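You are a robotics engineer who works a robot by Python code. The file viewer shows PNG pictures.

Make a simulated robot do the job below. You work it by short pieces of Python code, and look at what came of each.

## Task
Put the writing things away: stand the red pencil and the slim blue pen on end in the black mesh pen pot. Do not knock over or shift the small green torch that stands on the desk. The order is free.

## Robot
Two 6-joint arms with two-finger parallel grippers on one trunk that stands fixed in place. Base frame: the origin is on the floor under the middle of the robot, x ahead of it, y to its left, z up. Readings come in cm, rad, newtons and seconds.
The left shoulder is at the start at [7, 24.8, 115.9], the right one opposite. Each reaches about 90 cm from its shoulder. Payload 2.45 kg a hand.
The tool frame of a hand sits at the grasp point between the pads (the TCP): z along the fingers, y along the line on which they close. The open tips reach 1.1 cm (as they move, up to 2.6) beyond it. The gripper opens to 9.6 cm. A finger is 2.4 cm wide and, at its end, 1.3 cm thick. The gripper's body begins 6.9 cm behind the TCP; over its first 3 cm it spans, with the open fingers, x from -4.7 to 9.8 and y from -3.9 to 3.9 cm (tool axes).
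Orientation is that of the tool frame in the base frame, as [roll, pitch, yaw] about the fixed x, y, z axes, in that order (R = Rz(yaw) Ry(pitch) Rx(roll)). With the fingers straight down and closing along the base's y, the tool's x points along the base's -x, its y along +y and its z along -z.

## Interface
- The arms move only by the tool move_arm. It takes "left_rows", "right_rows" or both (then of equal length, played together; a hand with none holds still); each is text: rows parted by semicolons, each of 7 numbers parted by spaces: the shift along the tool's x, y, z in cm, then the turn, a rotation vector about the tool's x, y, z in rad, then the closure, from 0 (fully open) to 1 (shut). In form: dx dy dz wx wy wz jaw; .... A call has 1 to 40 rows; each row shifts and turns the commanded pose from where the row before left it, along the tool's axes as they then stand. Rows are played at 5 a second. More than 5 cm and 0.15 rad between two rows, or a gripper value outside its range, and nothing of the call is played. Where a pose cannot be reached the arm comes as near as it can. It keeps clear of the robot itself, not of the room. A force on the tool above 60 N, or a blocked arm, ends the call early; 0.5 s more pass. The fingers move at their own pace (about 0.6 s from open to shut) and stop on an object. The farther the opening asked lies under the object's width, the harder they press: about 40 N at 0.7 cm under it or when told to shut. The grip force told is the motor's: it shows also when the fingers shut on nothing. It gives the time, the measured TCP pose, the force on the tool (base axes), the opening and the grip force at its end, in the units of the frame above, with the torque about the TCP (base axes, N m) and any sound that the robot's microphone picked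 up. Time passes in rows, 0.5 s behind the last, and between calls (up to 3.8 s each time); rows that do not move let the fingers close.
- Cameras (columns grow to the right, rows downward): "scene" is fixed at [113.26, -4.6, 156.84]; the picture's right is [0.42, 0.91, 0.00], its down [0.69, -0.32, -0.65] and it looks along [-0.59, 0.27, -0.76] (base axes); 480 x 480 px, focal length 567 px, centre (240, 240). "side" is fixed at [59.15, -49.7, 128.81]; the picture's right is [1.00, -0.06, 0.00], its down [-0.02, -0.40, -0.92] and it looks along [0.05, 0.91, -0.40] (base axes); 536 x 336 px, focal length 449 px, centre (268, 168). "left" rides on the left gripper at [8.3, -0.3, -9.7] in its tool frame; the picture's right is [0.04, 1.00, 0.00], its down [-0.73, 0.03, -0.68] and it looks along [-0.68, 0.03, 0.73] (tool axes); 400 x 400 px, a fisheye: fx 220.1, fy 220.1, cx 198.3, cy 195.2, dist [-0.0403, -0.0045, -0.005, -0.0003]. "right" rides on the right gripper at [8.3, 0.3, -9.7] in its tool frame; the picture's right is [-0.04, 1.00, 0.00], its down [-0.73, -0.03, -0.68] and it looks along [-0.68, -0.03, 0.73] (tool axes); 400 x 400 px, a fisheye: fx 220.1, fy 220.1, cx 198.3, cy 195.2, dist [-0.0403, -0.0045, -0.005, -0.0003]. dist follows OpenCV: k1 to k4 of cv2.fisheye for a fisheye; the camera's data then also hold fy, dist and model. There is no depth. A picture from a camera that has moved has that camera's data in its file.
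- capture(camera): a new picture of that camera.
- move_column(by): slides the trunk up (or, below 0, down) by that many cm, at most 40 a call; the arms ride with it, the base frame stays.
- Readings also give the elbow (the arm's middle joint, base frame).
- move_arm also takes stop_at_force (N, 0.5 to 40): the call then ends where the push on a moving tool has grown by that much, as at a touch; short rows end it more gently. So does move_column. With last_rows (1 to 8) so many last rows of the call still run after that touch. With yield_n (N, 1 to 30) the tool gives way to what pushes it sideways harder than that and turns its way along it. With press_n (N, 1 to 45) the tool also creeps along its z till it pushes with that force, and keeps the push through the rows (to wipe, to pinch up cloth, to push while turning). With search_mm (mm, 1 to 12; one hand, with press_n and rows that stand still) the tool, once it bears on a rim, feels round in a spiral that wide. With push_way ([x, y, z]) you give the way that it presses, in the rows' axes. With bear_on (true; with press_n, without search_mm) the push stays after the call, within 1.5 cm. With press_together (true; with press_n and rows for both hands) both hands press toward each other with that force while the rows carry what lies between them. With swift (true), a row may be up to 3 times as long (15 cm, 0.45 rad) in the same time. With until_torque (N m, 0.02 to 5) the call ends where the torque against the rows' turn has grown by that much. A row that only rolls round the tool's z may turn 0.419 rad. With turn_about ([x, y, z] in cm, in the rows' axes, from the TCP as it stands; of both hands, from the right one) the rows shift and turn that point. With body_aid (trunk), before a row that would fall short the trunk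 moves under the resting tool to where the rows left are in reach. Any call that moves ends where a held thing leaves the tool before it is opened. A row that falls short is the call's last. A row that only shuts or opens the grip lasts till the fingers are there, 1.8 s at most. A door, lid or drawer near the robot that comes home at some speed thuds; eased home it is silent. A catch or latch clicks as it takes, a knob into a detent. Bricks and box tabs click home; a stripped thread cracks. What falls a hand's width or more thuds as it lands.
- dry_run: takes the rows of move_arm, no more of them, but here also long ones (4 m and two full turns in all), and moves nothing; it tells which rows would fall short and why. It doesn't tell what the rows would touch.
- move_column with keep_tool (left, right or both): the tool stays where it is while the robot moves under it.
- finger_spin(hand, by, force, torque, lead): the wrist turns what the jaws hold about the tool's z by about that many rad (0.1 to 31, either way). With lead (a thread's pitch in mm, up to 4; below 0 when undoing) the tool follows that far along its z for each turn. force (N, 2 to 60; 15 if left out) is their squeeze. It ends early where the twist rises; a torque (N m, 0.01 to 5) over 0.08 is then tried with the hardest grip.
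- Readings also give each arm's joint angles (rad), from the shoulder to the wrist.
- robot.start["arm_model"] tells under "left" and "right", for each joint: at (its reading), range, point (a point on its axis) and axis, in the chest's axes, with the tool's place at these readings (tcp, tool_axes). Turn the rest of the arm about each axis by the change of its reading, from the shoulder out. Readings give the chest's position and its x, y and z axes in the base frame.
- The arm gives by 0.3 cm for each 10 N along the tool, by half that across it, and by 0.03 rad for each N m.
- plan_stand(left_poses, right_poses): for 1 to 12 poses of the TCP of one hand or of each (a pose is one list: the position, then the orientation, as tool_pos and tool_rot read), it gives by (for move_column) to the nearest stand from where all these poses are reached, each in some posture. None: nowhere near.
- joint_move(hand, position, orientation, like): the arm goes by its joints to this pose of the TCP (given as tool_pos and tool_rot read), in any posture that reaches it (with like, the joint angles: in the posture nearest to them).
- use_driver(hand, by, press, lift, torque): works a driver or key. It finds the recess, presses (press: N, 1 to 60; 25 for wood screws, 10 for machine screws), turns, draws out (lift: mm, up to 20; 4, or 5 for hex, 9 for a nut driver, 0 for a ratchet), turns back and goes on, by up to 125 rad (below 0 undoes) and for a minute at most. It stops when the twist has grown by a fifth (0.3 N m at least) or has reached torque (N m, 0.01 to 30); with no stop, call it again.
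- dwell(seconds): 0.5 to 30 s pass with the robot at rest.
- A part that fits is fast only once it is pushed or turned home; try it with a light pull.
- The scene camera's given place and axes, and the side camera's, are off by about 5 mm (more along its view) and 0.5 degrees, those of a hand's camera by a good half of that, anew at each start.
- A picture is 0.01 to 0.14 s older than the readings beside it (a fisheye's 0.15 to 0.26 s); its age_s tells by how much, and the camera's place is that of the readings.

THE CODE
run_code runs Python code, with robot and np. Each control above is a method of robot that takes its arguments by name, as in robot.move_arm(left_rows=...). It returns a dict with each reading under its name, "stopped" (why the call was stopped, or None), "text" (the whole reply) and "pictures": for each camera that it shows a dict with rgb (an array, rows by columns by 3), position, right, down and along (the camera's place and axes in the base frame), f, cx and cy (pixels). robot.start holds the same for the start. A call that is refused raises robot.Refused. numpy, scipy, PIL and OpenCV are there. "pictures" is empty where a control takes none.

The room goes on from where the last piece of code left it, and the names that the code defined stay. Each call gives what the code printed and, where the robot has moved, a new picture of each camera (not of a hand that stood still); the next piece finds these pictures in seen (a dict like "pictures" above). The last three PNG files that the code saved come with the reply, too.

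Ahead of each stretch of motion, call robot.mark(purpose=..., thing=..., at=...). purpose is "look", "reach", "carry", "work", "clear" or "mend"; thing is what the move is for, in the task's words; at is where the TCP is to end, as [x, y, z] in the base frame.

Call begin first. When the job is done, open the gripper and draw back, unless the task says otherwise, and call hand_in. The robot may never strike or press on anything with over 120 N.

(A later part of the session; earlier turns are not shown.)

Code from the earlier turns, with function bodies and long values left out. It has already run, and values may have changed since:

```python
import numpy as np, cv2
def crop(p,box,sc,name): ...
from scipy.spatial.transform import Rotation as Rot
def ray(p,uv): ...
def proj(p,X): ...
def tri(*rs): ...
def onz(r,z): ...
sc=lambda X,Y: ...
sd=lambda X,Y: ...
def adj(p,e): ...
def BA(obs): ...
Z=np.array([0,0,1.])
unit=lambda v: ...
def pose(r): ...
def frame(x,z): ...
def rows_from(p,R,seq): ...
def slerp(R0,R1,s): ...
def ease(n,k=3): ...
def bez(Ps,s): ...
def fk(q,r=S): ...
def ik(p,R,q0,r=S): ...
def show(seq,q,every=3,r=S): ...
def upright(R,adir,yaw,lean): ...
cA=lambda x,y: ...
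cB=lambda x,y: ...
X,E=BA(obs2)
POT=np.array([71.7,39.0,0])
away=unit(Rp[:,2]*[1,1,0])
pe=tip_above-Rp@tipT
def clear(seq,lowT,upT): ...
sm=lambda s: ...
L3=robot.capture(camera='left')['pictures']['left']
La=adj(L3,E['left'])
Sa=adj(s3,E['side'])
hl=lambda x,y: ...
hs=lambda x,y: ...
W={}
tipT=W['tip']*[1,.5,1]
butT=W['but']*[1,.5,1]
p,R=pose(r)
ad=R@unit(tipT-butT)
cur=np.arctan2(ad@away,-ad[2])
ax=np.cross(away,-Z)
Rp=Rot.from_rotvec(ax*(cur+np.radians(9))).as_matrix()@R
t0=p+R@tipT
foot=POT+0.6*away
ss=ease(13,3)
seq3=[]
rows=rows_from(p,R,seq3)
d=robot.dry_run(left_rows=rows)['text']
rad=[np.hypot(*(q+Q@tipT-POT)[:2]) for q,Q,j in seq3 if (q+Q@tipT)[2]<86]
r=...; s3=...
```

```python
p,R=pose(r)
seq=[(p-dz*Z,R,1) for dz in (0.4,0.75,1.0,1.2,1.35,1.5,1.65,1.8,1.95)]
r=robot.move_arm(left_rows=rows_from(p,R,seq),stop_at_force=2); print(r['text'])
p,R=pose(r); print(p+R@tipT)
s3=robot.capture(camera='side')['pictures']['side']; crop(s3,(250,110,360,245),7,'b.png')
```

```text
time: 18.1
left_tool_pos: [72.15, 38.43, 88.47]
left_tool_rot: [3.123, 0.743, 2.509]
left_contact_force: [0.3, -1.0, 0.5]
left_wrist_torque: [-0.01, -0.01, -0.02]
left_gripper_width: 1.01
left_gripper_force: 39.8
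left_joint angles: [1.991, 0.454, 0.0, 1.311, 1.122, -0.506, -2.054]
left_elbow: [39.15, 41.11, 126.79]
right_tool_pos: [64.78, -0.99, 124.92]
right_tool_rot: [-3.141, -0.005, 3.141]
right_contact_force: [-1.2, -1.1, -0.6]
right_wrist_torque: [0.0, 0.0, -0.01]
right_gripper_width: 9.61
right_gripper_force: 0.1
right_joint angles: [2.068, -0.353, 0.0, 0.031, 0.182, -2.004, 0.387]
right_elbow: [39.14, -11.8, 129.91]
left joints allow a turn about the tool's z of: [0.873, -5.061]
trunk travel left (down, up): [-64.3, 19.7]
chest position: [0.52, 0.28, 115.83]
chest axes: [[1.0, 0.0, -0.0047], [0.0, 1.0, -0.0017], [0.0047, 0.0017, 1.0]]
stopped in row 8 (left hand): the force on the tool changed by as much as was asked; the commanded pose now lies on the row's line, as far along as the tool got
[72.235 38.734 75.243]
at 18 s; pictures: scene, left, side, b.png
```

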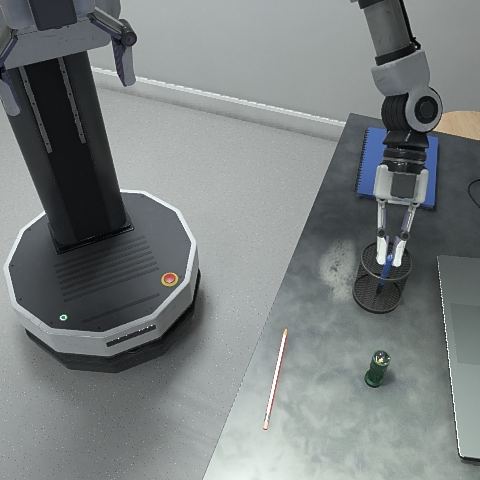

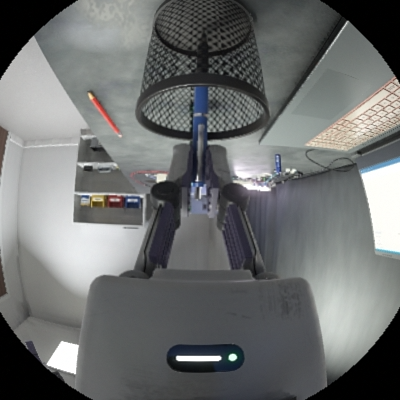

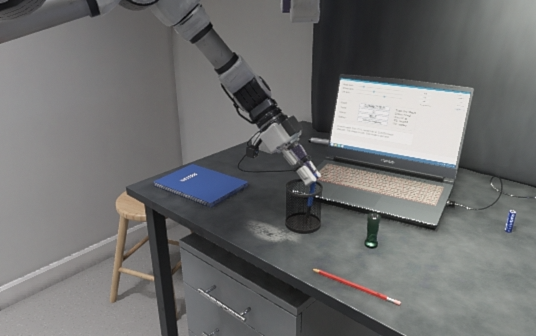

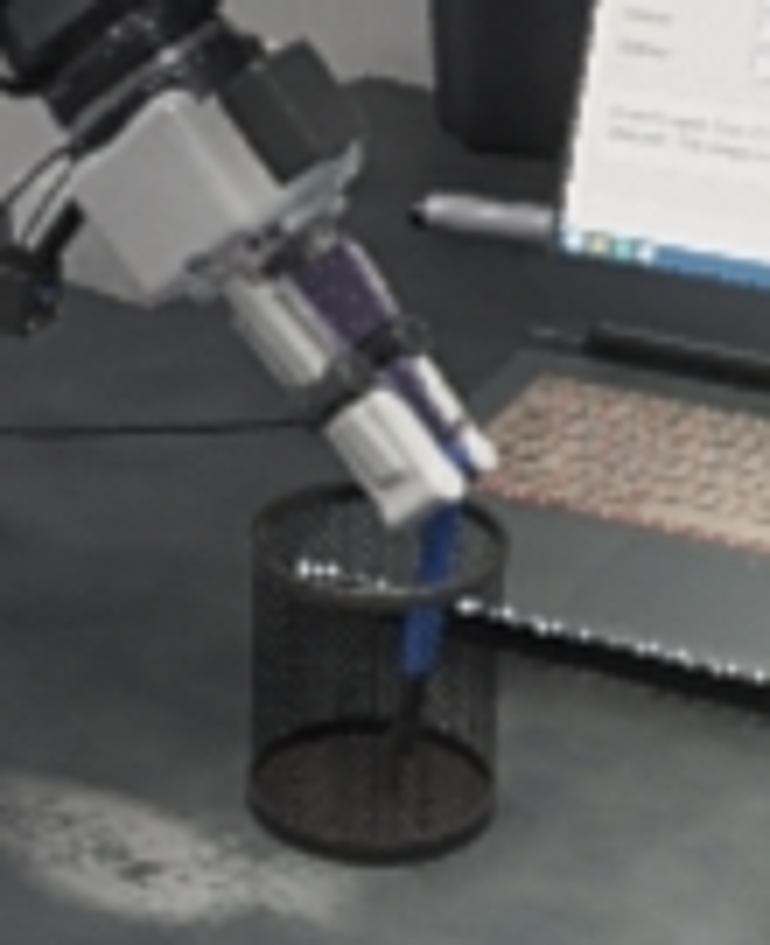

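```python
p,R=pose(r)
up=p-3.0*R[:,2]+5.5*Z
seq=[(p,R,0.85),(p,R,0.75),(p,R,0.68)]+[(bez([p,p-4*R[:,2],up],s),R,0.68) for s in ease(6,2)]
robot.mark(purpose='clear',thing='slim blue pen',at=up.round(1).tolist())
r=robot.move_arm(left_rows=rows_from(p,R,seq)); print(r['text'])
s3=robot.capture(camera='side')['pictures']['side']; crop(s3,(250,110,360,245),7,'b.png')
```

```text
time: 20.9
left_tool_pos: [70.37, 39.41, 96.32]
left_tool_rot: [3.117, 0.74, 2.506]
left_contact_force: [0.2, 0.6, 0.4]
left_wrist_torque: [-0.01, 0.01, 0.0]
left_gripper_width: 3.09
left_gripper_force: 0.1
left_joint angles: [2.203, 0.517, 0.0, 1.431, 0.846, -0.468, -1.838]
left_elbow: [35.13, 43.38, 132.92]
right_tool_pos: [64.78, -1.0, 124.93]
right_tool_rot: [-3.141, -0.005, 3.141]
right_contact_force: [0.1, -0.2, -0.2]
right_wrist_torque: [0.01, -0.01, 0.01]
right_gripper_width: 9.61
right_gripper_force: 0.0
right_joint angles: [2.07, -0.351, 0.0, 0.033, 0.182, -2.004, 0.387]
right_elbow: [39.5, -12.09, 129.98]
left joints allow a turn about the tool's z of: [1.047, -4.712]
trunk travel left (down, up): [-64.3, 19.7]
chest position: [0.51, 0.3, 115.84]
chest axes: [[1.0, 0.0, -0.0046], [0.0, 1.0, -0.0018], [0.0046, 0.0018, 1.0]]
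at 21 s; pictures: scene, left, side, b.png
```

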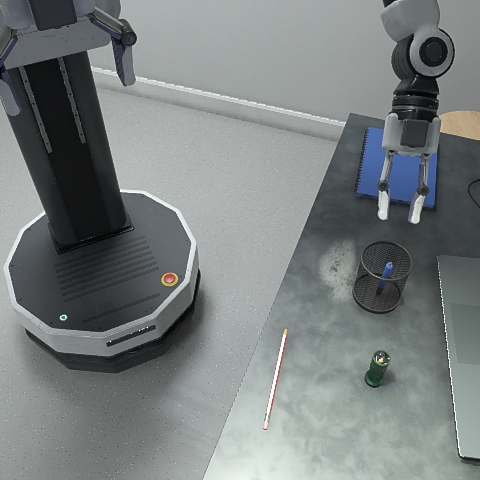

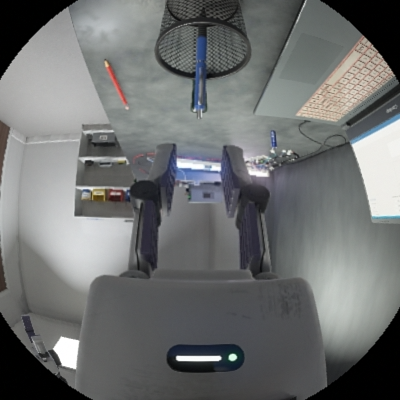

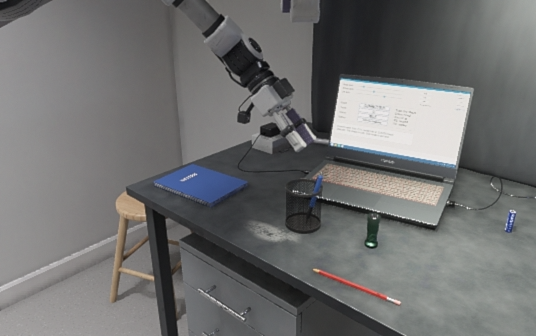

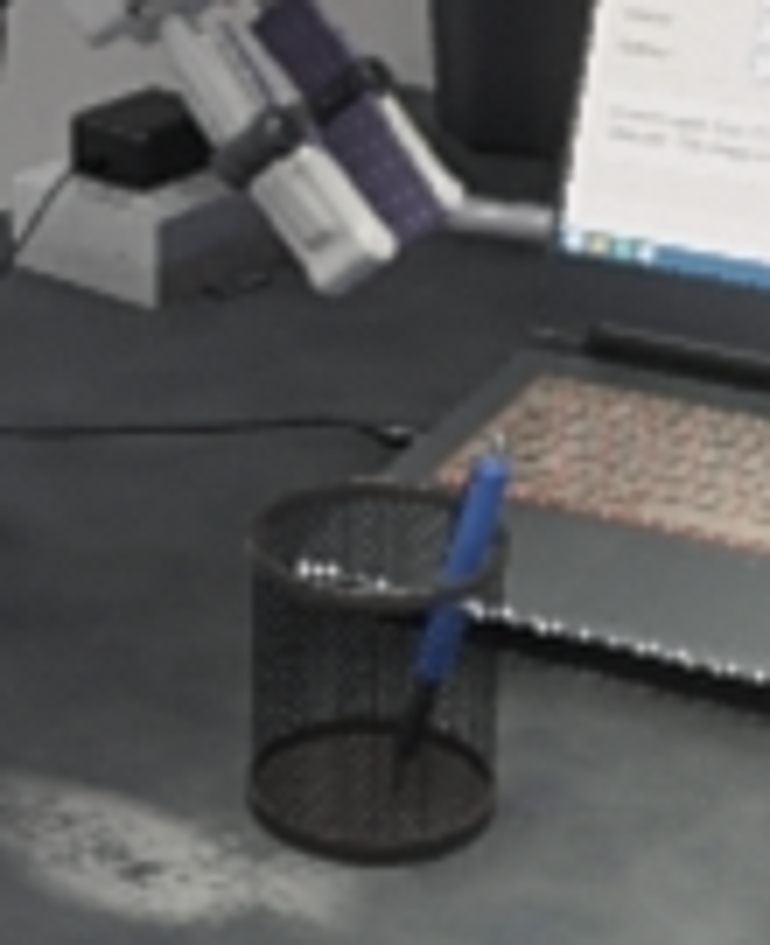

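```python
DESK=75.1
p,R=pose(r); L4=seen['left']; La=adj(L4,E['left']); Sa=adj(s3,E['side'])
ptop,e=tri(ray(La,(199,117)),ray(Sa,(250+497/7,110+432/7))); print('pen top',ptop,e)
pc_tip=np.r_[X['pencil tip'][:2],75.45]; pc_end=np.r_[X['pencil end'][:2],75.45]; b=unit(pc_end-pc_tip)
print(proj(La,pc_tip),proj(La,pc_end))
t2=np.radians(10)
Rg2=frame(-(np.cos(t2)*b+np.sin(t2)*Z),-np.cos(t2)*Z+np.sin(t2)*b)
g=pc_end-13.0*b; g[2]=DESK+1.2*np.sin(t2); pg2=g-2.6*Rg2[:,2]; pre2=pg2+4*Z; print(pg2)
seq4=[(bez([p,p+np.array([-1,-10,1]),pre2+9*Z,pre2],s),slerp(R,Rg2,s),0.68) for s in ease(14,3)]
def penclear(seq,half=3.0):
    pp=[np.array([72.2,38.7,75.3])*(1-s)+ptop*s for s in np.linspace(0,1,30)]; out=[]
    for q,Q,j in seq:
        d=99
        for w in pp:
            c=Q.T@(w-q)
            for lo_,hi_ in [((-1.2,-half,-1.5),(1.2,half,2.6)),((-1.4,-half-.9,-6.9),(1.4,half+.9,-1.5)),((-4.7,-3.9,-14),(9.8,3.9,-6.9))]:
                d=min(d,np.linalg.norm(c-np.clip(c,lo_,hi_))-.55)
        out.append(round(d,1))
    print('hand-pen',np.array(out))
clear(seq4,np.array([0,0,2.6]),np.array([0,0,0.])); penclear(seq4)
q=show(seq4+[(pg2,Rg2,1)],r['left_joint angles'],2,r)
print(robot.dry_run(left_rows=rows_from(p,R,seq4+[(pg2,Rg2,1)]))['text'])
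endT=Rg2.T@(pc_end-pg2); ptT=Rg2.T@(pc_tip-pg2)
Rp2=upright(Rg2,b,np.radians(-68),np.radians(9)); aw2=unit(Rp2[:,2]*[1,1,0]); lat=np.cross(Z,aw2); print(aw2,lat)
foot2=POT+0.7*aw2+0.8*lat; pe2=foot2+87*Z-Rp2@endT
seq5=[(bez([pg2,pg2+np.array([-1.5,1,14]),pe2+np.array([0,-7,5]),pe2],s),slerp(Rg2,Rp2,0.5*s+0.5*sm(s)),1) for s in ease(21,4)]
clear(seq5+[(pe2-11.7*Z,Rp2,1)],endT,ptT); penclear(seq5+[(pe2-11.7*Z,Rp2,1)]); show(seq5+[(pe2-11.7*Z,Rp2,1)],q,2,r)
```

```text
pen top [74.948 36.471 89.242] [0.17, 0.17]
[103.652  57.22 ] [126.678 106.192]
[74.538 19.201 77.869]
0 [70.3 38.7 96.4] low [71.7 37.8 94.4] obj-pot 10.0 hand-pot 9.2 torch 18.5 minz 93.6
1 [70.2 37.4 96.4] low [71.6 36.4 94.4] obj-pot 10.0 hand-pot 9.3 torch 17.9 minz 93.6
2 [70.3 35.3 96.3] low [71.6 34.4 94.3] obj-pot 9.9 hand-pot 9.2 torch 17.0 minz 93.5
3 [70.5 32.7 95.9] low [71.7 31.8 93.8] obj-pot 9.8 hand-pot 8.7 torch 15.7 minz 93.0
4 [70.9 30.1 95.2] low [72.1 29.3 93. ] obj-pot 10.2 hand-pot 8.4 torch 14.5 minz 92.3
5 [71.5 27.7 94.1] low [72.5 27.  91.9] obj-pot 10.8 hand-pot 8.5 torch 13.2 minz 91.2
6 [72.1 25.6 92.8] low [73.  24.9 90.5] obj-pot 11.7 hand-pot 9.0 torch 12.1 minz 89.9
7 [72.7 23.6 91.3] low [73.6 23.  88.9] obj-pot 12.7 hand-pot 9.9 torch 11.2 minz 88.4
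8 [73.3 22.  89.5] low [74.1 21.4 87.1] obj-pot 13.8 hand-pot 10.9 torch 10.4 minz 86.6
9 [73.9 20.7 87.6] low [74.5 20.2 85.1] obj-pot 14.6 hand-pot 11.0 torch 10.0 minz 84.7
10 [74.3 19.7 85.4] low [74.8 19.4 82.9] obj-pot 15.3 hand-pot 10.4 torch 10.0 minz 82.6
11 [74.5 19.3 83.7] low [74.9 19.  81.1] obj-pot 15.7 hand-pot 9.9 torch 10.1 minz 80.9
12 [74.5 19.2 82.5] low [74.9 18.9 79.9] obj-pot 15.8 hand-pot 9.5 torch 10.2 minz 79.7
13 [74.5 19.2 81.9] low [74.9 18.9 79.3] obj-pot 15.8 hand-pot 9.4 torch 10.2 minz 79.1
hand-pen [5.6 5.2 4.5 4.2 5.  6.4 7.7 8.7 9.3 9.2 9.3 9.4 9.4 9.4]
0 [70.3 38.7 96.4] [ 2.19  0.5   1.42  0.84 -0.47 -1.81] 0.0 elb [ 36.  43. 133.] wr [ 59.  46. 112.]
2 [70.3 35.3 96.3] [ 2.2   0.41  1.45  0.79 -0.44 -1.69] 0.0 elb [ 37.  40. 134.] wr [ 60.  43. 113.]
4 [70.9 30.1 95.2] [ 2.17  0.26  1.43  0.69 -0.43 -1.47] 0.0 elb [ 39.  34. 134.] wr [ 62.  36. 113.]
6 [72.1 25.6 92.8] [ 2.09  0.12  1.33  0.55 -0.47 -1.22] 0.0 elb [ 41.  30. 132.] wr [ 65.  31. 111.]
8 [73.3 22.  89.5] [ 1.98  0.02  1.17  0.39 -0.56 -0.98] 0.0 elb [ 43.  26. 128.] wr [ 68.  26. 109.]
10 [74.3 19.7 85.4] [ 1.84 -0.04  0.95  0.24 -0.69 -0.79] 0.0 elb [ 44.  24. 123.] wr [ 70.  23. 105.]
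12 [74.5 19.2 82.5] [ 1.73 -0.05  0.79  0.16 -0.79 -0.71] 0.0 elb [ 45.  23. 119.] wr [ 71.  22. 103.]
14 [74.5 19.2 77.9] [ 1.6  -0.05  0.65  0.14 -0.81 -0.7 ] 0.0 elb [ 45.  23. 114.] wr [72. 21. 98.]
every row is in reach
[ 0.274  0.962 -0.   ] [-0.962  0.274  0.   ]
0 [74.5 19.2 78.4] low [85.  10.9 75.8] obj-pot 13.0 hand-pot 8.6 torch 10.2 minz 75.6
1 [74.4 19.3 79.3] low [84.8 11.  76.6] obj-pot 12.8 hand-pot 8.6 torch 10.2 minz 76.6
2 [74.2 19.6 80.8] low [84.4 11.1 77.7] obj-pot 12.4 hand-pot 8.9 torch 10.1 minz 78.0
3 [74.  20.  82.8] low [83.9 11.3 79. ] obj-pot 11.8 hand-pot 9.8 torch 9.9 minz 79.9
4 [73.7 20.7 85.2] low [83.  11.8 80.6] obj-pot 10.8 hand-pot 11.4 torch 9.6 minz 82.3
5 [73.4 21.6 87.5] low [82.1 12.6 81.9] obj-pot 9.8 hand-pot 10.4 torch 9.7 minz 84.4
6 [73.1 22.6 89.7] low [81.1 13.7 83.1] obj-pot 9.5 hand-pot 9.9 torch 10.3 minz 86.5
7 [72.9 23.8 91.8] low [80.  15.  84.1] obj-pot 9.9 hand-pot 10.0 torch 11.2 minz 88.5
8 [72.6 25.1 93.8] low [78.9 16.7 85. ] obj-pot 10.8 hand-pot 10.5 torch 12.4 minz 90.3
9 [72.4 26.4 95.6] low [77.7 18.6 85.7] obj-pot 11.5 hand-pot 11.5 torch 12.1 minz 92.1
10 [72.1 27.9 97.2] low [76.6 20.8 86.4] obj-pot 11.6 hand-pot 11.8 torch 11.5 minz 93.8
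11 [71.9 29.4 98.6] low [75.5 23.1 87. ] obj-pot 10.9 hand-pot 12.1 torch 11.1 minz 95.2
12 [71.7 30.9 99.8] low [74.5 25.6 87.5] obj-pot 9.5 hand-pot 12.6 torch 11.0 minz 96.6
13 [ 71.5  32.5 100.7] low [73.6 28.2 87.9] obj-pot 7.6 hand-pot 13.4 torch 11.4 minz 97.7
14 [ 71.3  34.  101.3] low [72.9 30.8 88.1] obj-pot 5.5 hand-pot 14.1 torch 12.1 minz 98.5
15 [ 71.2  35.5 101.7] low [72.2 33.3 88.2] obj-pot 4.1 hand-pot 14.7 torch 13.1 minz 99.1
16 [ 71.1  37.  101.7] low [71.7 35.7 88.1] obj-pot 3.7 hand-pot 14.9 torch 14.2 minz 99.3
17 [ 71.1  38.1 101.4] low [71.4 37.5 87.8] obj-pot 3.4 hand-pot 14.9 torch 15.1 minz 99.3
18 [ 71.1  38.9 101.1] low [71.3 38.8 87.5] obj-pot 3.1 hand-pot 14.6 torch 15.7 minz 99.0
19 [ 71.   39.4 100.8] low [71.2 39.5 87.2] obj-pot 2.8 hand-pot 14.4 torch 16.1 minz 98.7
20 [ 71.   39.6 100.7] low [71.1 39.9 87. ] obj-pot 2.6 hand-pot 14.3 torch 16.3 minz 98.5
21 [71.  39.6 89. ] low [71.1 39.9 75.3] obj-pot 0.0 hand-pot 2.6 torch 11.8 minz 86.8
hand-pen [ 9.4  9.3  9.1  8.7  8.7  9.6 10.1  8.9  8.1  8.   8.4  8.7  8.8  9.1  9.5  9.9 10.  10.1 10.   9.9  9.8 -0.1]
0 [74.5 19.2 78.4] [ 1.62 -0.06  0.67  0.13 -0.81 -0.69] 0.0 elb [ 45.  23. 114.] wr [72. 21. 99.]
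2 [74.2 19.6 80.8] [ 1.68 -0.07  0.72  0.07 -0.84 -0.68] 0.0 elb [ 45.  22. 117.] wr [ 72.  21. 101.]
4 [73.7 20.7 85.2] [ 1.76 -0.09  0.76 -0.06 -0.93 -0.67] 0.0 elb [ 44.  22. 120.] wr [ 72.  19. 106.]
6 [73.1 22.6 89.7] [ 1.83 -0.11  0.78 -0.23 -1.05 -0.7 ] 0.0 elb [ 44.  21. 123.] wr [ 72.  18. 110.]
8 [72.6 25.1 93.8] [ 1.89 -0.13  0.8  -0.42 -1.15 -0.76] 0.0 elb [ 43.  20. 124.] wr [ 72.  17. 113.]
10 [72.1 27.9 97.2] [ 1.94 -0.15  0.86 -0.61 -1.2  -0.83] 0.0 elb [ 43.  19. 126.] wr [ 71.  16. 114.]
12 [71.7 30.9 99.8] [ 1.98 -0.16  0.97 -0.83 -1.2  -0.87] 0.0 elb [ 42.  19. 128.] wr [ 70.  16. 114.]
14 [ 71.3  34.  101.3] [ 2.01 -0.15  1.09 -1.06 -1.18 -0.87] 0.0 elb [ 42.  19. 129.] wr [ 69.  17. 112.]
16 [ 71.1  37.  101.7] [ 2.02 -0.12  1.19 -1.28 -1.17 -0.84] 0.0 elb [ 42.  20. 129.] wr [ 67.  19. 110.]
18 [ 71.1  38.9 101.1] [ 2.   -0.09  1.24 -1.41 -1.17 -0.8 ] 0.0 elb [ 42.  21. 129.] wr [ 66.  20. 108.]
20 [ 71.   39.6 100.7] [ 1.99 -0.08  1.26 -1.46 -1.17 -0.79] 0.0 elb [ 43.  22. 128.] wr [ 66.  21. 107.]
21 [71.  39.6 89. ] [ 1.73 -0.07  1.09 -1.52 -1.18 -0.69] 0.0 elb [ 45.  22. 119.] wr [66. 21. 96.]
at 21 s; pictures: scene, side
```

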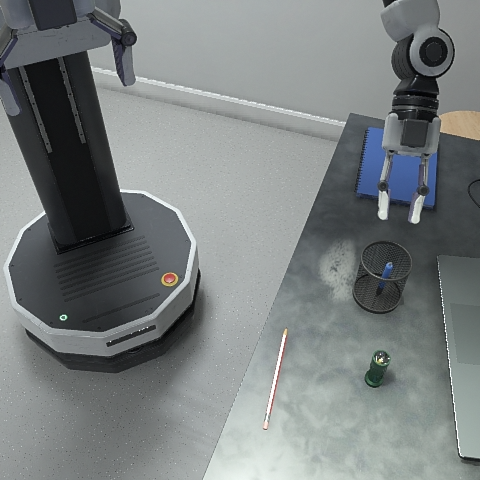

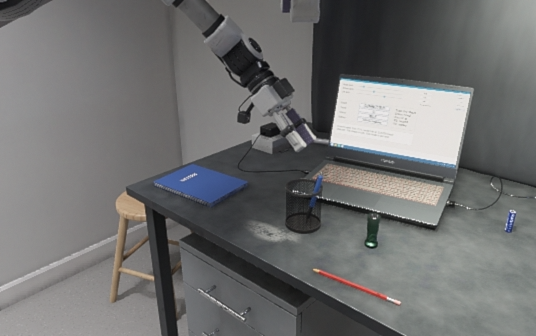

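```python
robot.mark(purpose='reach',thing='red pencil',at=pg2.round(1).tolist())
pre2=pg2+3*Z
seq4=[(bez([p,p+np.array([-1,-10,1]),pre2+9*Z,pre2],s),slerp(R,Rg2,s),0.68+0.06*s) for s in ease(14,3)]
r=robot.move_arm(left_rows=rows_from(p,R,seq4)); print(r['text'])
L5=robot.capture(camera='left')['pictures']['left']; crop(L5,(140,60,260,280),5,'a.png')
La=adj(L5,E['left']); print([(proj(La,w)+.5-[140,60])*5 for w in (pc_tip,pc_end)])
```

```text
time: 24.1
left_tool_pos: [74.65, 19.28, 80.71]
left_tool_rot: [3.141, 0.173, 2.481]
left_contact_force: [0.2, 0.3, -1.3]
left_wrist_torque: [0.01, 0.01, -0.02]
left_gripper_width: 2.48
left_gripper_force: 0.1
left_joint angles: [1.703, -0.054, 0.0, 0.78, 0.15, -0.778, -0.703]
left_elbow: [44.54, 22.85, 118.02]
right_tool_pos: [64.79, -1.01, 124.93]
right_tool_rot: [-3.141, -0.005, 3.141]
right_contact_force: [0.3, 1.0, 0.4]
right_wrist_torque: [0.0, 0.04, 0.0]
right_gripper_width: 9.61
right_gripper_force: 0.1
right_joint angles: [2.07, -0.353, 0.0, 0.031, 0.182, -2.004, 0.389]
right_elbow: [39.15, -11.94, 130.19]
left joints allow a turn about the tool's z of: [2.269, -3.665]
trunk travel left (down, up): [-64.3, 19.7]
chest position: [0.63, -0.04, 115.96]
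chest axes: [[1.0, 0.0, -0.0053], [0.0, 1.0, -0.0008], [0.0053, 0.0008, 1.0]]
[array([288.524, 110.514]), array([260.578, 807.522])]
at 24 s; pictures: scene, left, side, a.png
```

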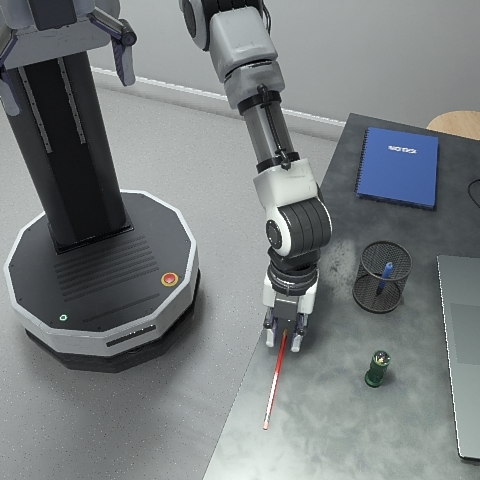

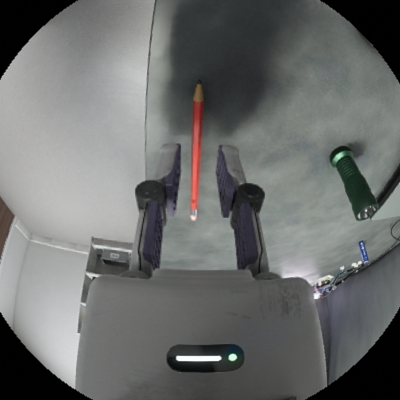

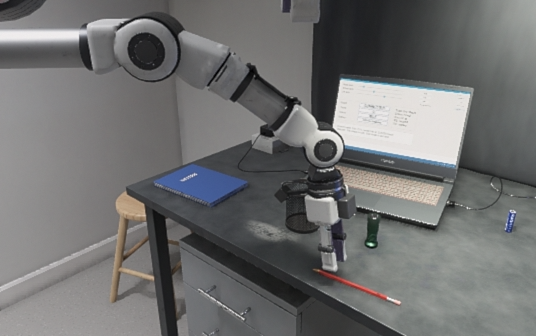

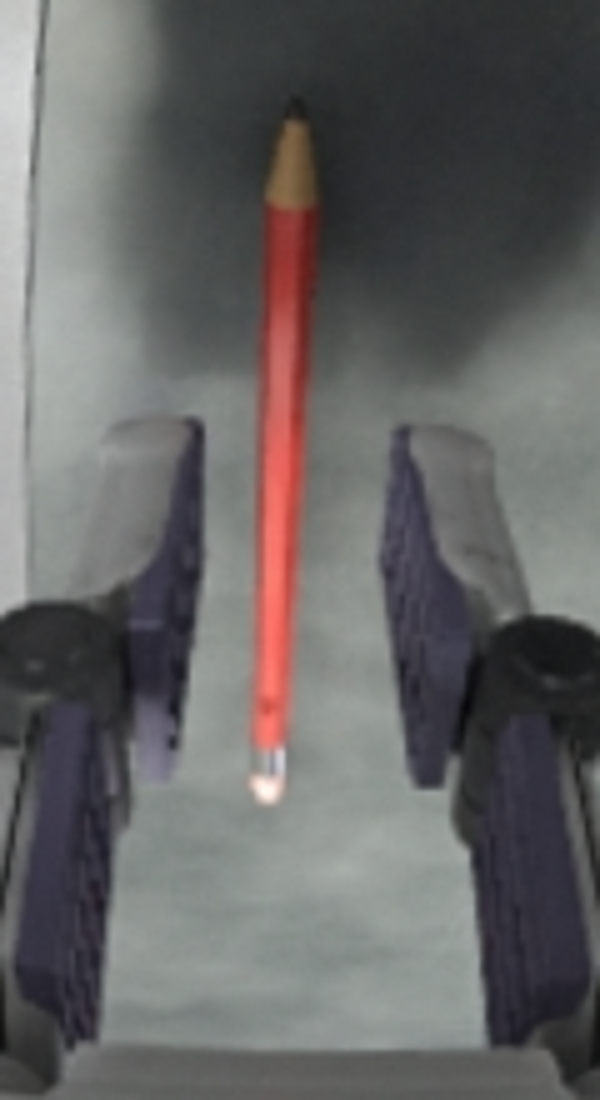

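```python
p,R=pose(r)
h=lambda x,y:R.T@(onz(ray(La,(140+x/5-.5-1.1,60+y/5-.5)),75.45)-p)
A1,A2=h(294,100),h(266,800); print(A1,A2,h(281,400))
dy=h(283,380)[1]
tg=p+dy*R[:,1]-0.3*b; tg[2]=pg2[2]; print(tg)
m=tg+0.5*Z
seq=[(p+(m-p)*s,R,0.74) for s in np.linspace(0,1,6)[1:]]+[(tg+dz*Z,R,0.74) for dz in (0.3,0.17,0.05,-0.07,-0.19,-0.31,-0.43,-0.55,-0.67)]
r=robot.move_arm(left_rows=rows_from(p,R,seq),stop_at_force=2.5); print(r['text'])
p,R=pose(r)
if r['stopped'] and abs(p[2]-tg[2])<0.25:
    q_=p+0.07*Z
    r=robot.move_arm(left_rows=rows_from(p,R,[(q_,R,0.82),(q_,R,0.9),(q_,R,1.0)])); print(r['text'])
L6=robot.capture(camera='left')['pictures']['left']; crop(L6,(140,60,260,280),5,'a.png')
```

```text
[ 5.141 -0.136  4.441] [-11.947  -0.15    7.427] [ 0.035 -0.138  5.334]
[74.34  19.37  77.869]
time: 27.0
left_tool_pos: [74.26, 19.43, 77.84]
left_tool_rot: [3.141, 0.174, 2.481]
left_contact_force: [-0.1, -0.3, 0.9]
left_wrist_torque: [-0.01, 0.02, -0.02]
left_gripper_width: 2.48
left_gripper_force: 0.0
left_joint angles: [1.644, -0.052, 0.0, 0.747, 0.15, -0.75, -0.709]
left_elbow: [44.43, 22.8, 115.3]
right_tool_pos: [64.82, -0.97, 124.97]
right_tool_rot: [-3.141, -0.005, 3.141]
right_contact_force: [-0.9, 0.3, -0.8]
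right_wrist_torque: [0.01, -0.01, -0.01]
right_gripper_width: 9.61
right_gripper_force: 0.0
right_joint angles: [2.07, -0.353, 0.0, 0.031, 0.182, -2.004, 0.389]
right_elbow: [39.51, -11.66, 130.2]
left joints allow a turn about the tool's z of: [2.269, -3.665]
trunk travel left (down, up): [-64.3, 19.7]
chest position: [0.61, -0.06, 115.95]
chest axes: [[1.0, -0.0001, -0.0051], [0.0001, 1.0, -0.0006], [0.0051, 0.0006, 1.0]]
stopped in row 12 (left hand): the force on the tool changed by as much as was asked; the commanded pose now lies on the row's line, as far along as the tool got
time: 28.4
left_tool_pos: [74.31, 19.35, 77.84]
left_tool_rot: [-3.139, 0.173, 2.485]
left_contact_force: [-0.9, 0.2, 0.0]
left_mean force: [-0.08, -0.2, 0.36]
left_wrist_torque: [-0.02, -0.01, 0.04]
left_gripper_width: 0.78
left_gripper_force: 39.5
left_joint angles: [1.641, -0.052, 0.0, 0.737, 0.152, -0.763, -0.709]
left_elbow: [44.89, 22.98, 115.3]
right_tool_pos: [64.83, -0.95, 124.98]
right_tool_rot: [-3.141, -0.005, 3.141]
right_contact_force: [0.7, -0.4, -0.1]
right_mean force: [-0.27, -0.45, -0.13]
right_wrist_torque: [-0.02, 0.0, -0.05]
right_gripper_width: 9.61
right_gripper_force: 0.0
right_joint angles: [2.07, -0.353, 0.0, 0.031, 0.182, -2.004, 0.389]
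right_elbow: [39.22, -11.88, 130.04]
left joints allow a turn about the tool's z of: [2.269, -3.665]
trunk travel left (down, up): [-64.3, 19.7]
chest position: [0.61, -0.04, 115.96]
chest axes: [[1.0, 0.0, -0.0051], [0.0, 1.0, -0.0007], [0.0051, 0.0007, 1.0]]
at 28 s; pictures: scene, left, side, a.png
```

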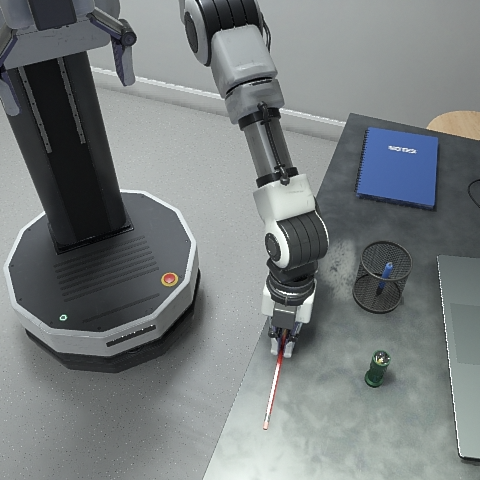

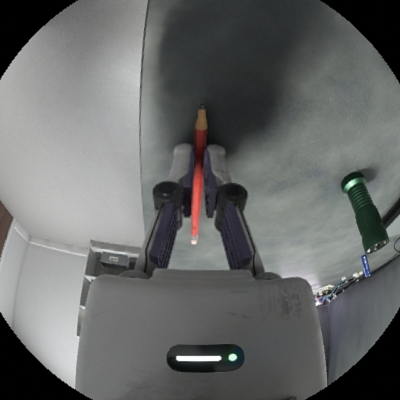

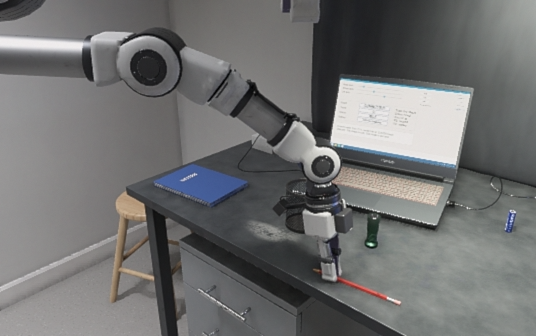

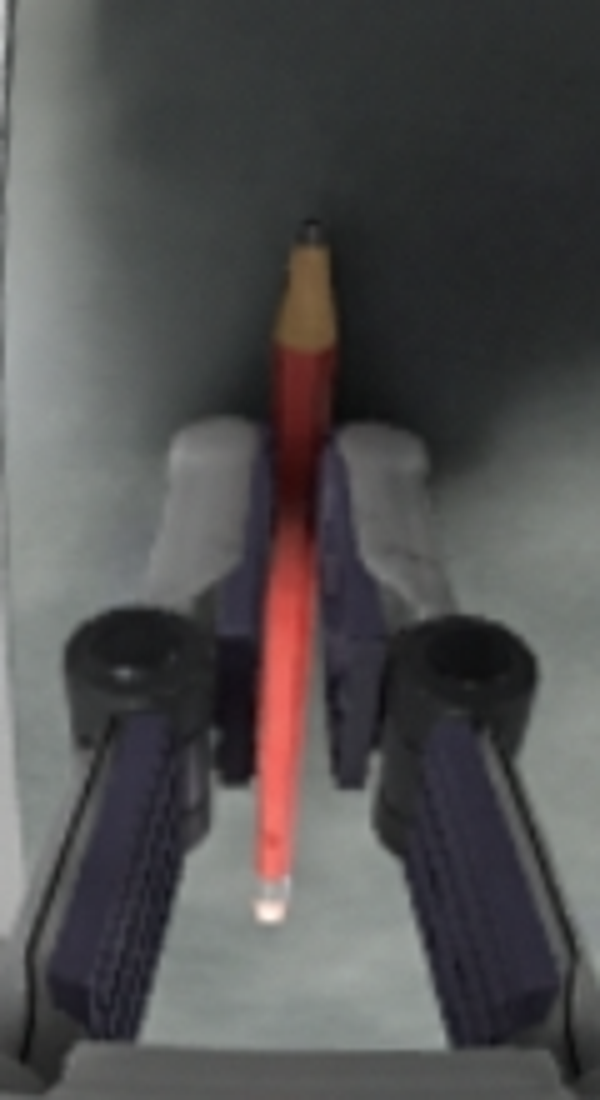

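```python
p,R=pose(r)
endT=R.T@(pc_end-p); ptT=R.T@(pc_tip-p); print(endT,ptT); endT[1]=ptT[1]=0
Rp2=upright(R,b,np.radians(-72),np.radians(9)); aw2=unit(Rp2[:,2]*[1,1,0]); lat=np.cross(Z,aw2)
foot2=POT+0.3*aw2+1.4*lat; pe2=foot2+87.2*Z-Rp2@endT
seq5=[(bez([p,p+np.array([-1.5,1,14]),pe2+np.array([-0.7,-7,5]),pe2],s),slerp(R,Rp2,0.5*s+0.5*sm(s)),1) for s in ease(23,4)]
penclear(seq5+[(pe2-11.9*Z,Rp2,1)],2.3)
rows=rows_from(p,R,seq5); A_=np.array([list(map(float,x.split())) for x in rows.split(';')]); print(np.linalg.norm(A_[:,:3],axis=1).max(),np.linalg.norm(A_[:,3:6],axis=1).max())
print(min(np.linalg.norm(q+Q@(endT+(ptT-endT)*s)-ptop) for q,Q,j in seq5 for s in np.linspace(0,1,20)))
d=robot.dry_run(left_rows=rows)['text']; print(d)
if 'every row' in d:
    robot.mark(purpose='carry',thing='red pencil',at=(pe2-11.9*Z).round(1).tolist())
    r=robot.move_arm(left_rows=rows); print(r['text'])
    L7=robot.capture(camera='left')['pictures']['left']; crop(L7,(140,60,260,280),5,'a.png')
    s3=robot.capture(camera='side')['pictures']['side']; crop(s3,(250,110,360,245),7,'b.png')
    c3=robot.capture(camera='scene')['pictures']['scene']; crop(c3,(340,170,450,320),7,'c.png')
    p,R=pose(r); w=p+R@endT; print(w,(proj(adj(s3,E['side']),w)-[250,110])*7,(proj(adj(c3,E['scene']),w)-[340,170])*7)
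```

```text
[-13.106  -0.029   4.717] [4.185 0.045 1.695]
hand-pen [ 9.5  9.4  9.2  8.9  8.7  9.3 10.6 10.   9.   8.4  8.4  8.7  9.   9.2  9.5  9.9 10.2 10.5 10.6 10.6 10.5 10.4 10.4  1.5]
2.262856272501636 0.11941938703577405
4.135228440142254
every row is in reach
time: 33.3
left_tool_pos: [70.35, 39.53, 101.09]
left_tool_rot: [3.129, -1.24, 1.234]
left_contact_force: [1.2, -0.6, 0.0]
left_wrist_torque: [0.02, 0.01, -0.01]
left_gripper_width: 0.78
left_gripper_force: 39.5
left_joint angles: [2.063, -0.08, 0.0, 1.4, -1.557, -1.114, -0.696]
left_elbow: [41.56, 21.52, 130.95]
right_tool_pos: [64.83, -0.93, 124.96]
right_tool_rot: [-3.141, -0.005, 3.141]
right_contact_force: [0.4, -0.4, 0.1]
right_wrist_torque: [0.04, 0.01, 0.0]
right_gripper_width: 9.61
right_gripper_force: 0.0
right_joint angles: [2.07, -0.353, 0.0, 0.033, 0.182, -2.004, 0.389]
right_elbow: [39.22, -11.88, 130.04]
left joints allow a turn about the tool's z of: [2.269, -3.665]
trunk travel left (down, up): [-64.3, 19.7]
chest position: [0.6, -0.02, 115.96]
chest axes: [[1.0, 0.0, -0.005], [0.0, 1.0, -0.0009], [0.005, 0.0009, 1.0]]
[70.473 39.703 87.162] [338.766 449.6  ] [347.689 505.332]
at 33 s; pictures: scene, left, side, a.png, b.png, c.png
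```

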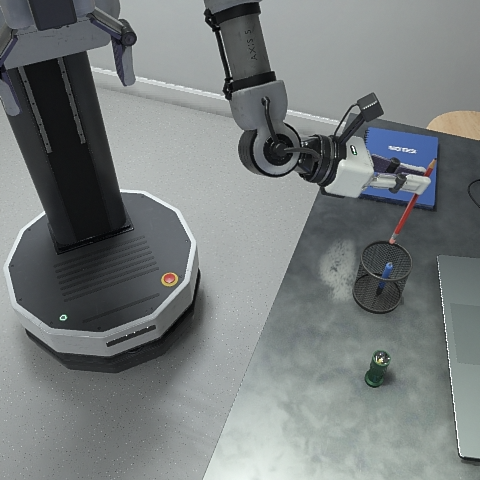

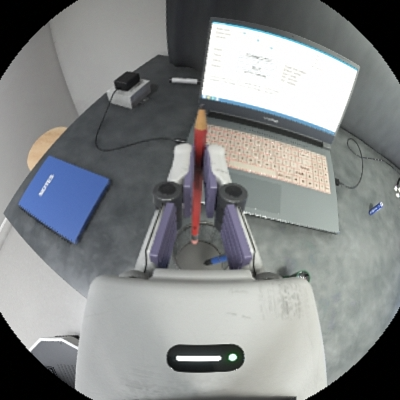

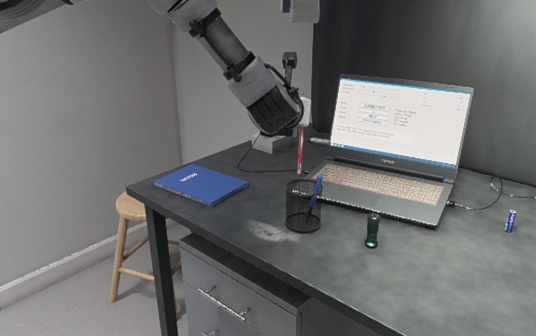

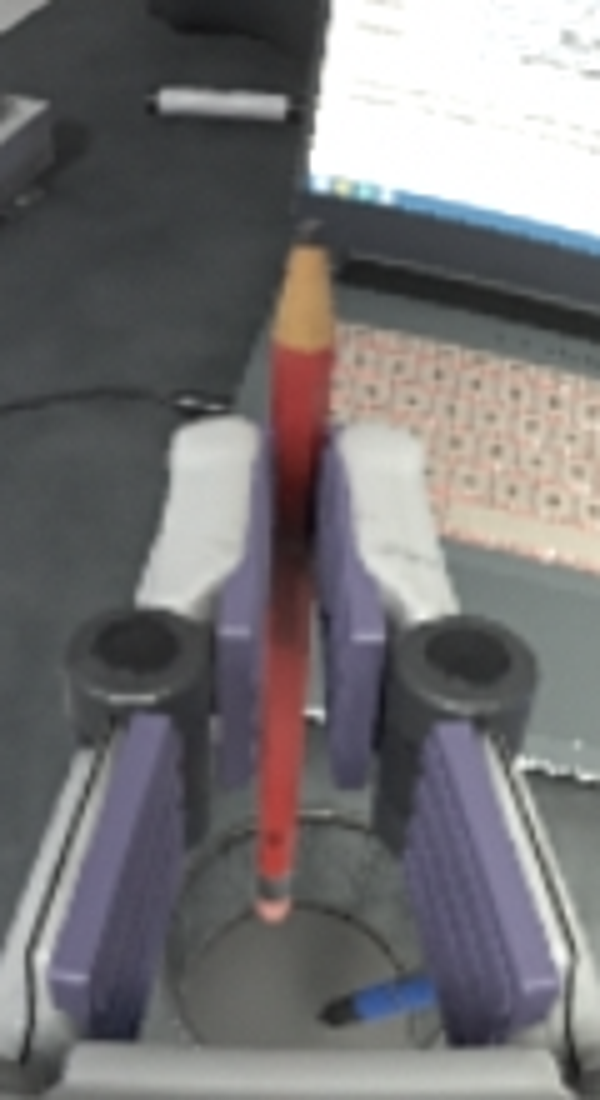

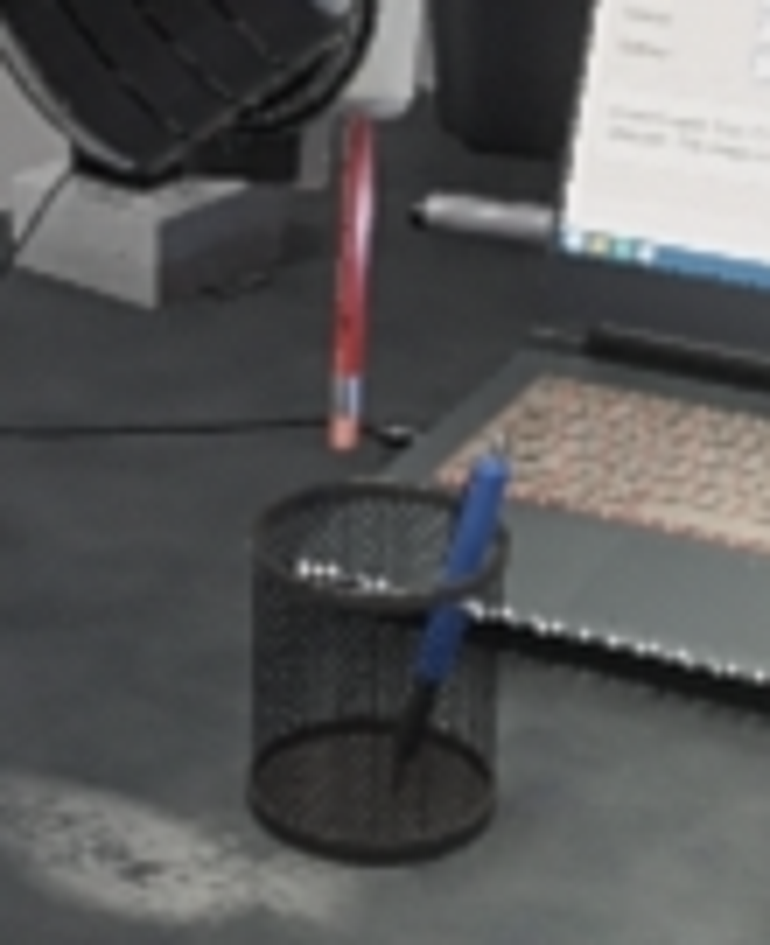

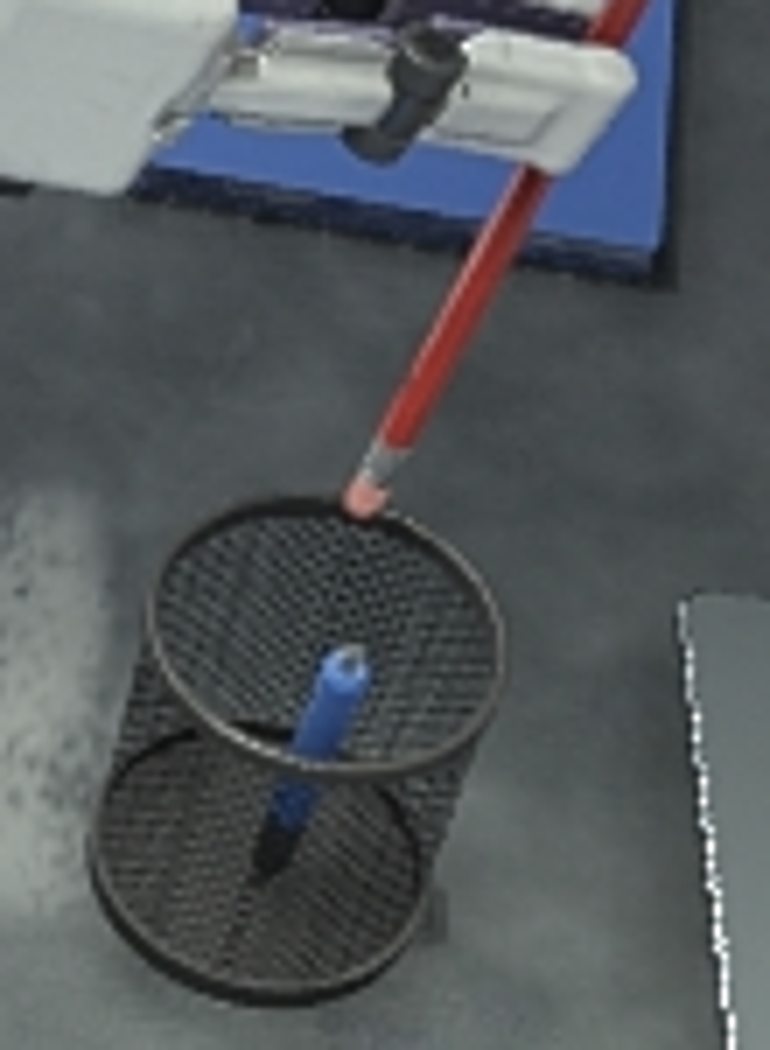

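```python
p,R=pose(r)
w,e=tri(ray(adj(s3,E['side']),(250+342/7,110+446/7)),ray(adj(c3,E['scene']),(340+364/7,170+505/7)),ray(adj(L7,E['left']),(140+272/5-.5-1.1,60+915/5-.5))); print(w,e,R.T@(w-p))
endT=0.5*endT+0.5*R.T@(w-p)
dirn=unit(aw2+0.7*lat); lean=np.radians(11)
u0=R@unit(ptT-endT); u1=np.cos(lean)*Z+np.sin(lean)*dirn
Rf=Rot.from_rotvec(unit(np.cross(u0,u1))*np.arccos(u0@u1)).as_matrix()@R
foot2=POT+0.7*dirn; e0=p+R@endT; e1=foot2+76.6*Z
seq6=[]
for s in ease(10,3):
    Q=slerp(R,Rf,s); seq6.append((e0+(e1-e0)*s-Q@endT,Q,1))
fin=[(seq6[-1][0]-1.4*Z,Rf,1)]
penclear(seq6+fin,2.6); clear(fin,endT,ptT)
r=robot.move_arm(left_rows=rows_from(p,R,seq6)); print(r['stopped'],r['left_contact_force'])
p,R=pose(r)
if not r['stopped']:
    seq=[(p-dz*Z,R,1) for dz in (0.4,0.7,0.95,1.15,1.3,1.45,1.6,1.75,1.9,2.05)]
    r=robot.move_arm(left_rows=rows_from(p,R,seq),stop_at_force=2); print(r['text'])
p,R=pose(r); print(p+R@endT)
s3=robot.capture(camera='side')['pictures']['side']; crop(s3,(250,110,360,245),7,'b.png')
c3=robot.capture(camera='scene')['pictures']['scene']; crop(c3,(330,170,450,320),7,'c.png')
```

```text
[70.635 39.89  87.209] [0.04, 0.1, 0.09] [-12.987   0.088   4.92 ]
hand-pen [9.9 9.3 8.3 7.  5.7 4.4 3.1 2.3 1.9 1.8 1.5]
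0 [70. 40. 89.] low [71.5 39.7 75.2] obj-pot 0.0 hand-pot 2.6 torch 13.2 minz 86.5
None [-0.5, -0.1, 0.0]
time: 37.9
left_tool_pos: [69.98, 40.0, 89.12]
left_tool_rot: [2.823, -1.224, 1.542]
left_contact_force: [0.5, -1.4, 2.2]
left_wrist_torque: [-0.01, 0.0, -0.01]
left_gripper_width: 0.78
left_gripper_force: 39.7
left_joint angles: [1.803, -0.063, 0.0, 1.278, -1.66, -1.124, -0.436]
left_elbow: [44.18, 22.46, 121.62]
right_tool_pos: [64.8, -0.96, 124.96]
right_tool_rot: [-3.141, -0.005, 3.141]
right_contact_force: [-0.7, 0.5, -0.5]
right_wrist_torque: [0.0, -0.01, 0.0]
right_gripper_width: 9.61
right_gripper_force: 0.0
right_joint angles: [2.07, -0.353, 0.0, 0.033, 0.182, -2.004, 0.389]
right_elbow: [39.22, -11.88, 130.04]
left joints allow a turn about the tool's z of: [2.443, -3.316]
trunk travel left (down, up): [-64.3, 19.7]
chest position: [0.62, 0.01, 115.83]
chest axes: [[1.0, 0.0, -0.0048], [0.0, 1.0, -0.0007], [0.0048, 0.0007, 1.0]]
stopped in row 8 (left hand): the force on the tool changed by as much as was asked; the commanded pose now lies on the row's line, as far along as the tool got
[71.526 39.812 75.299]
at 38 s; pictures: scene, left, side, b.png, c.png
```

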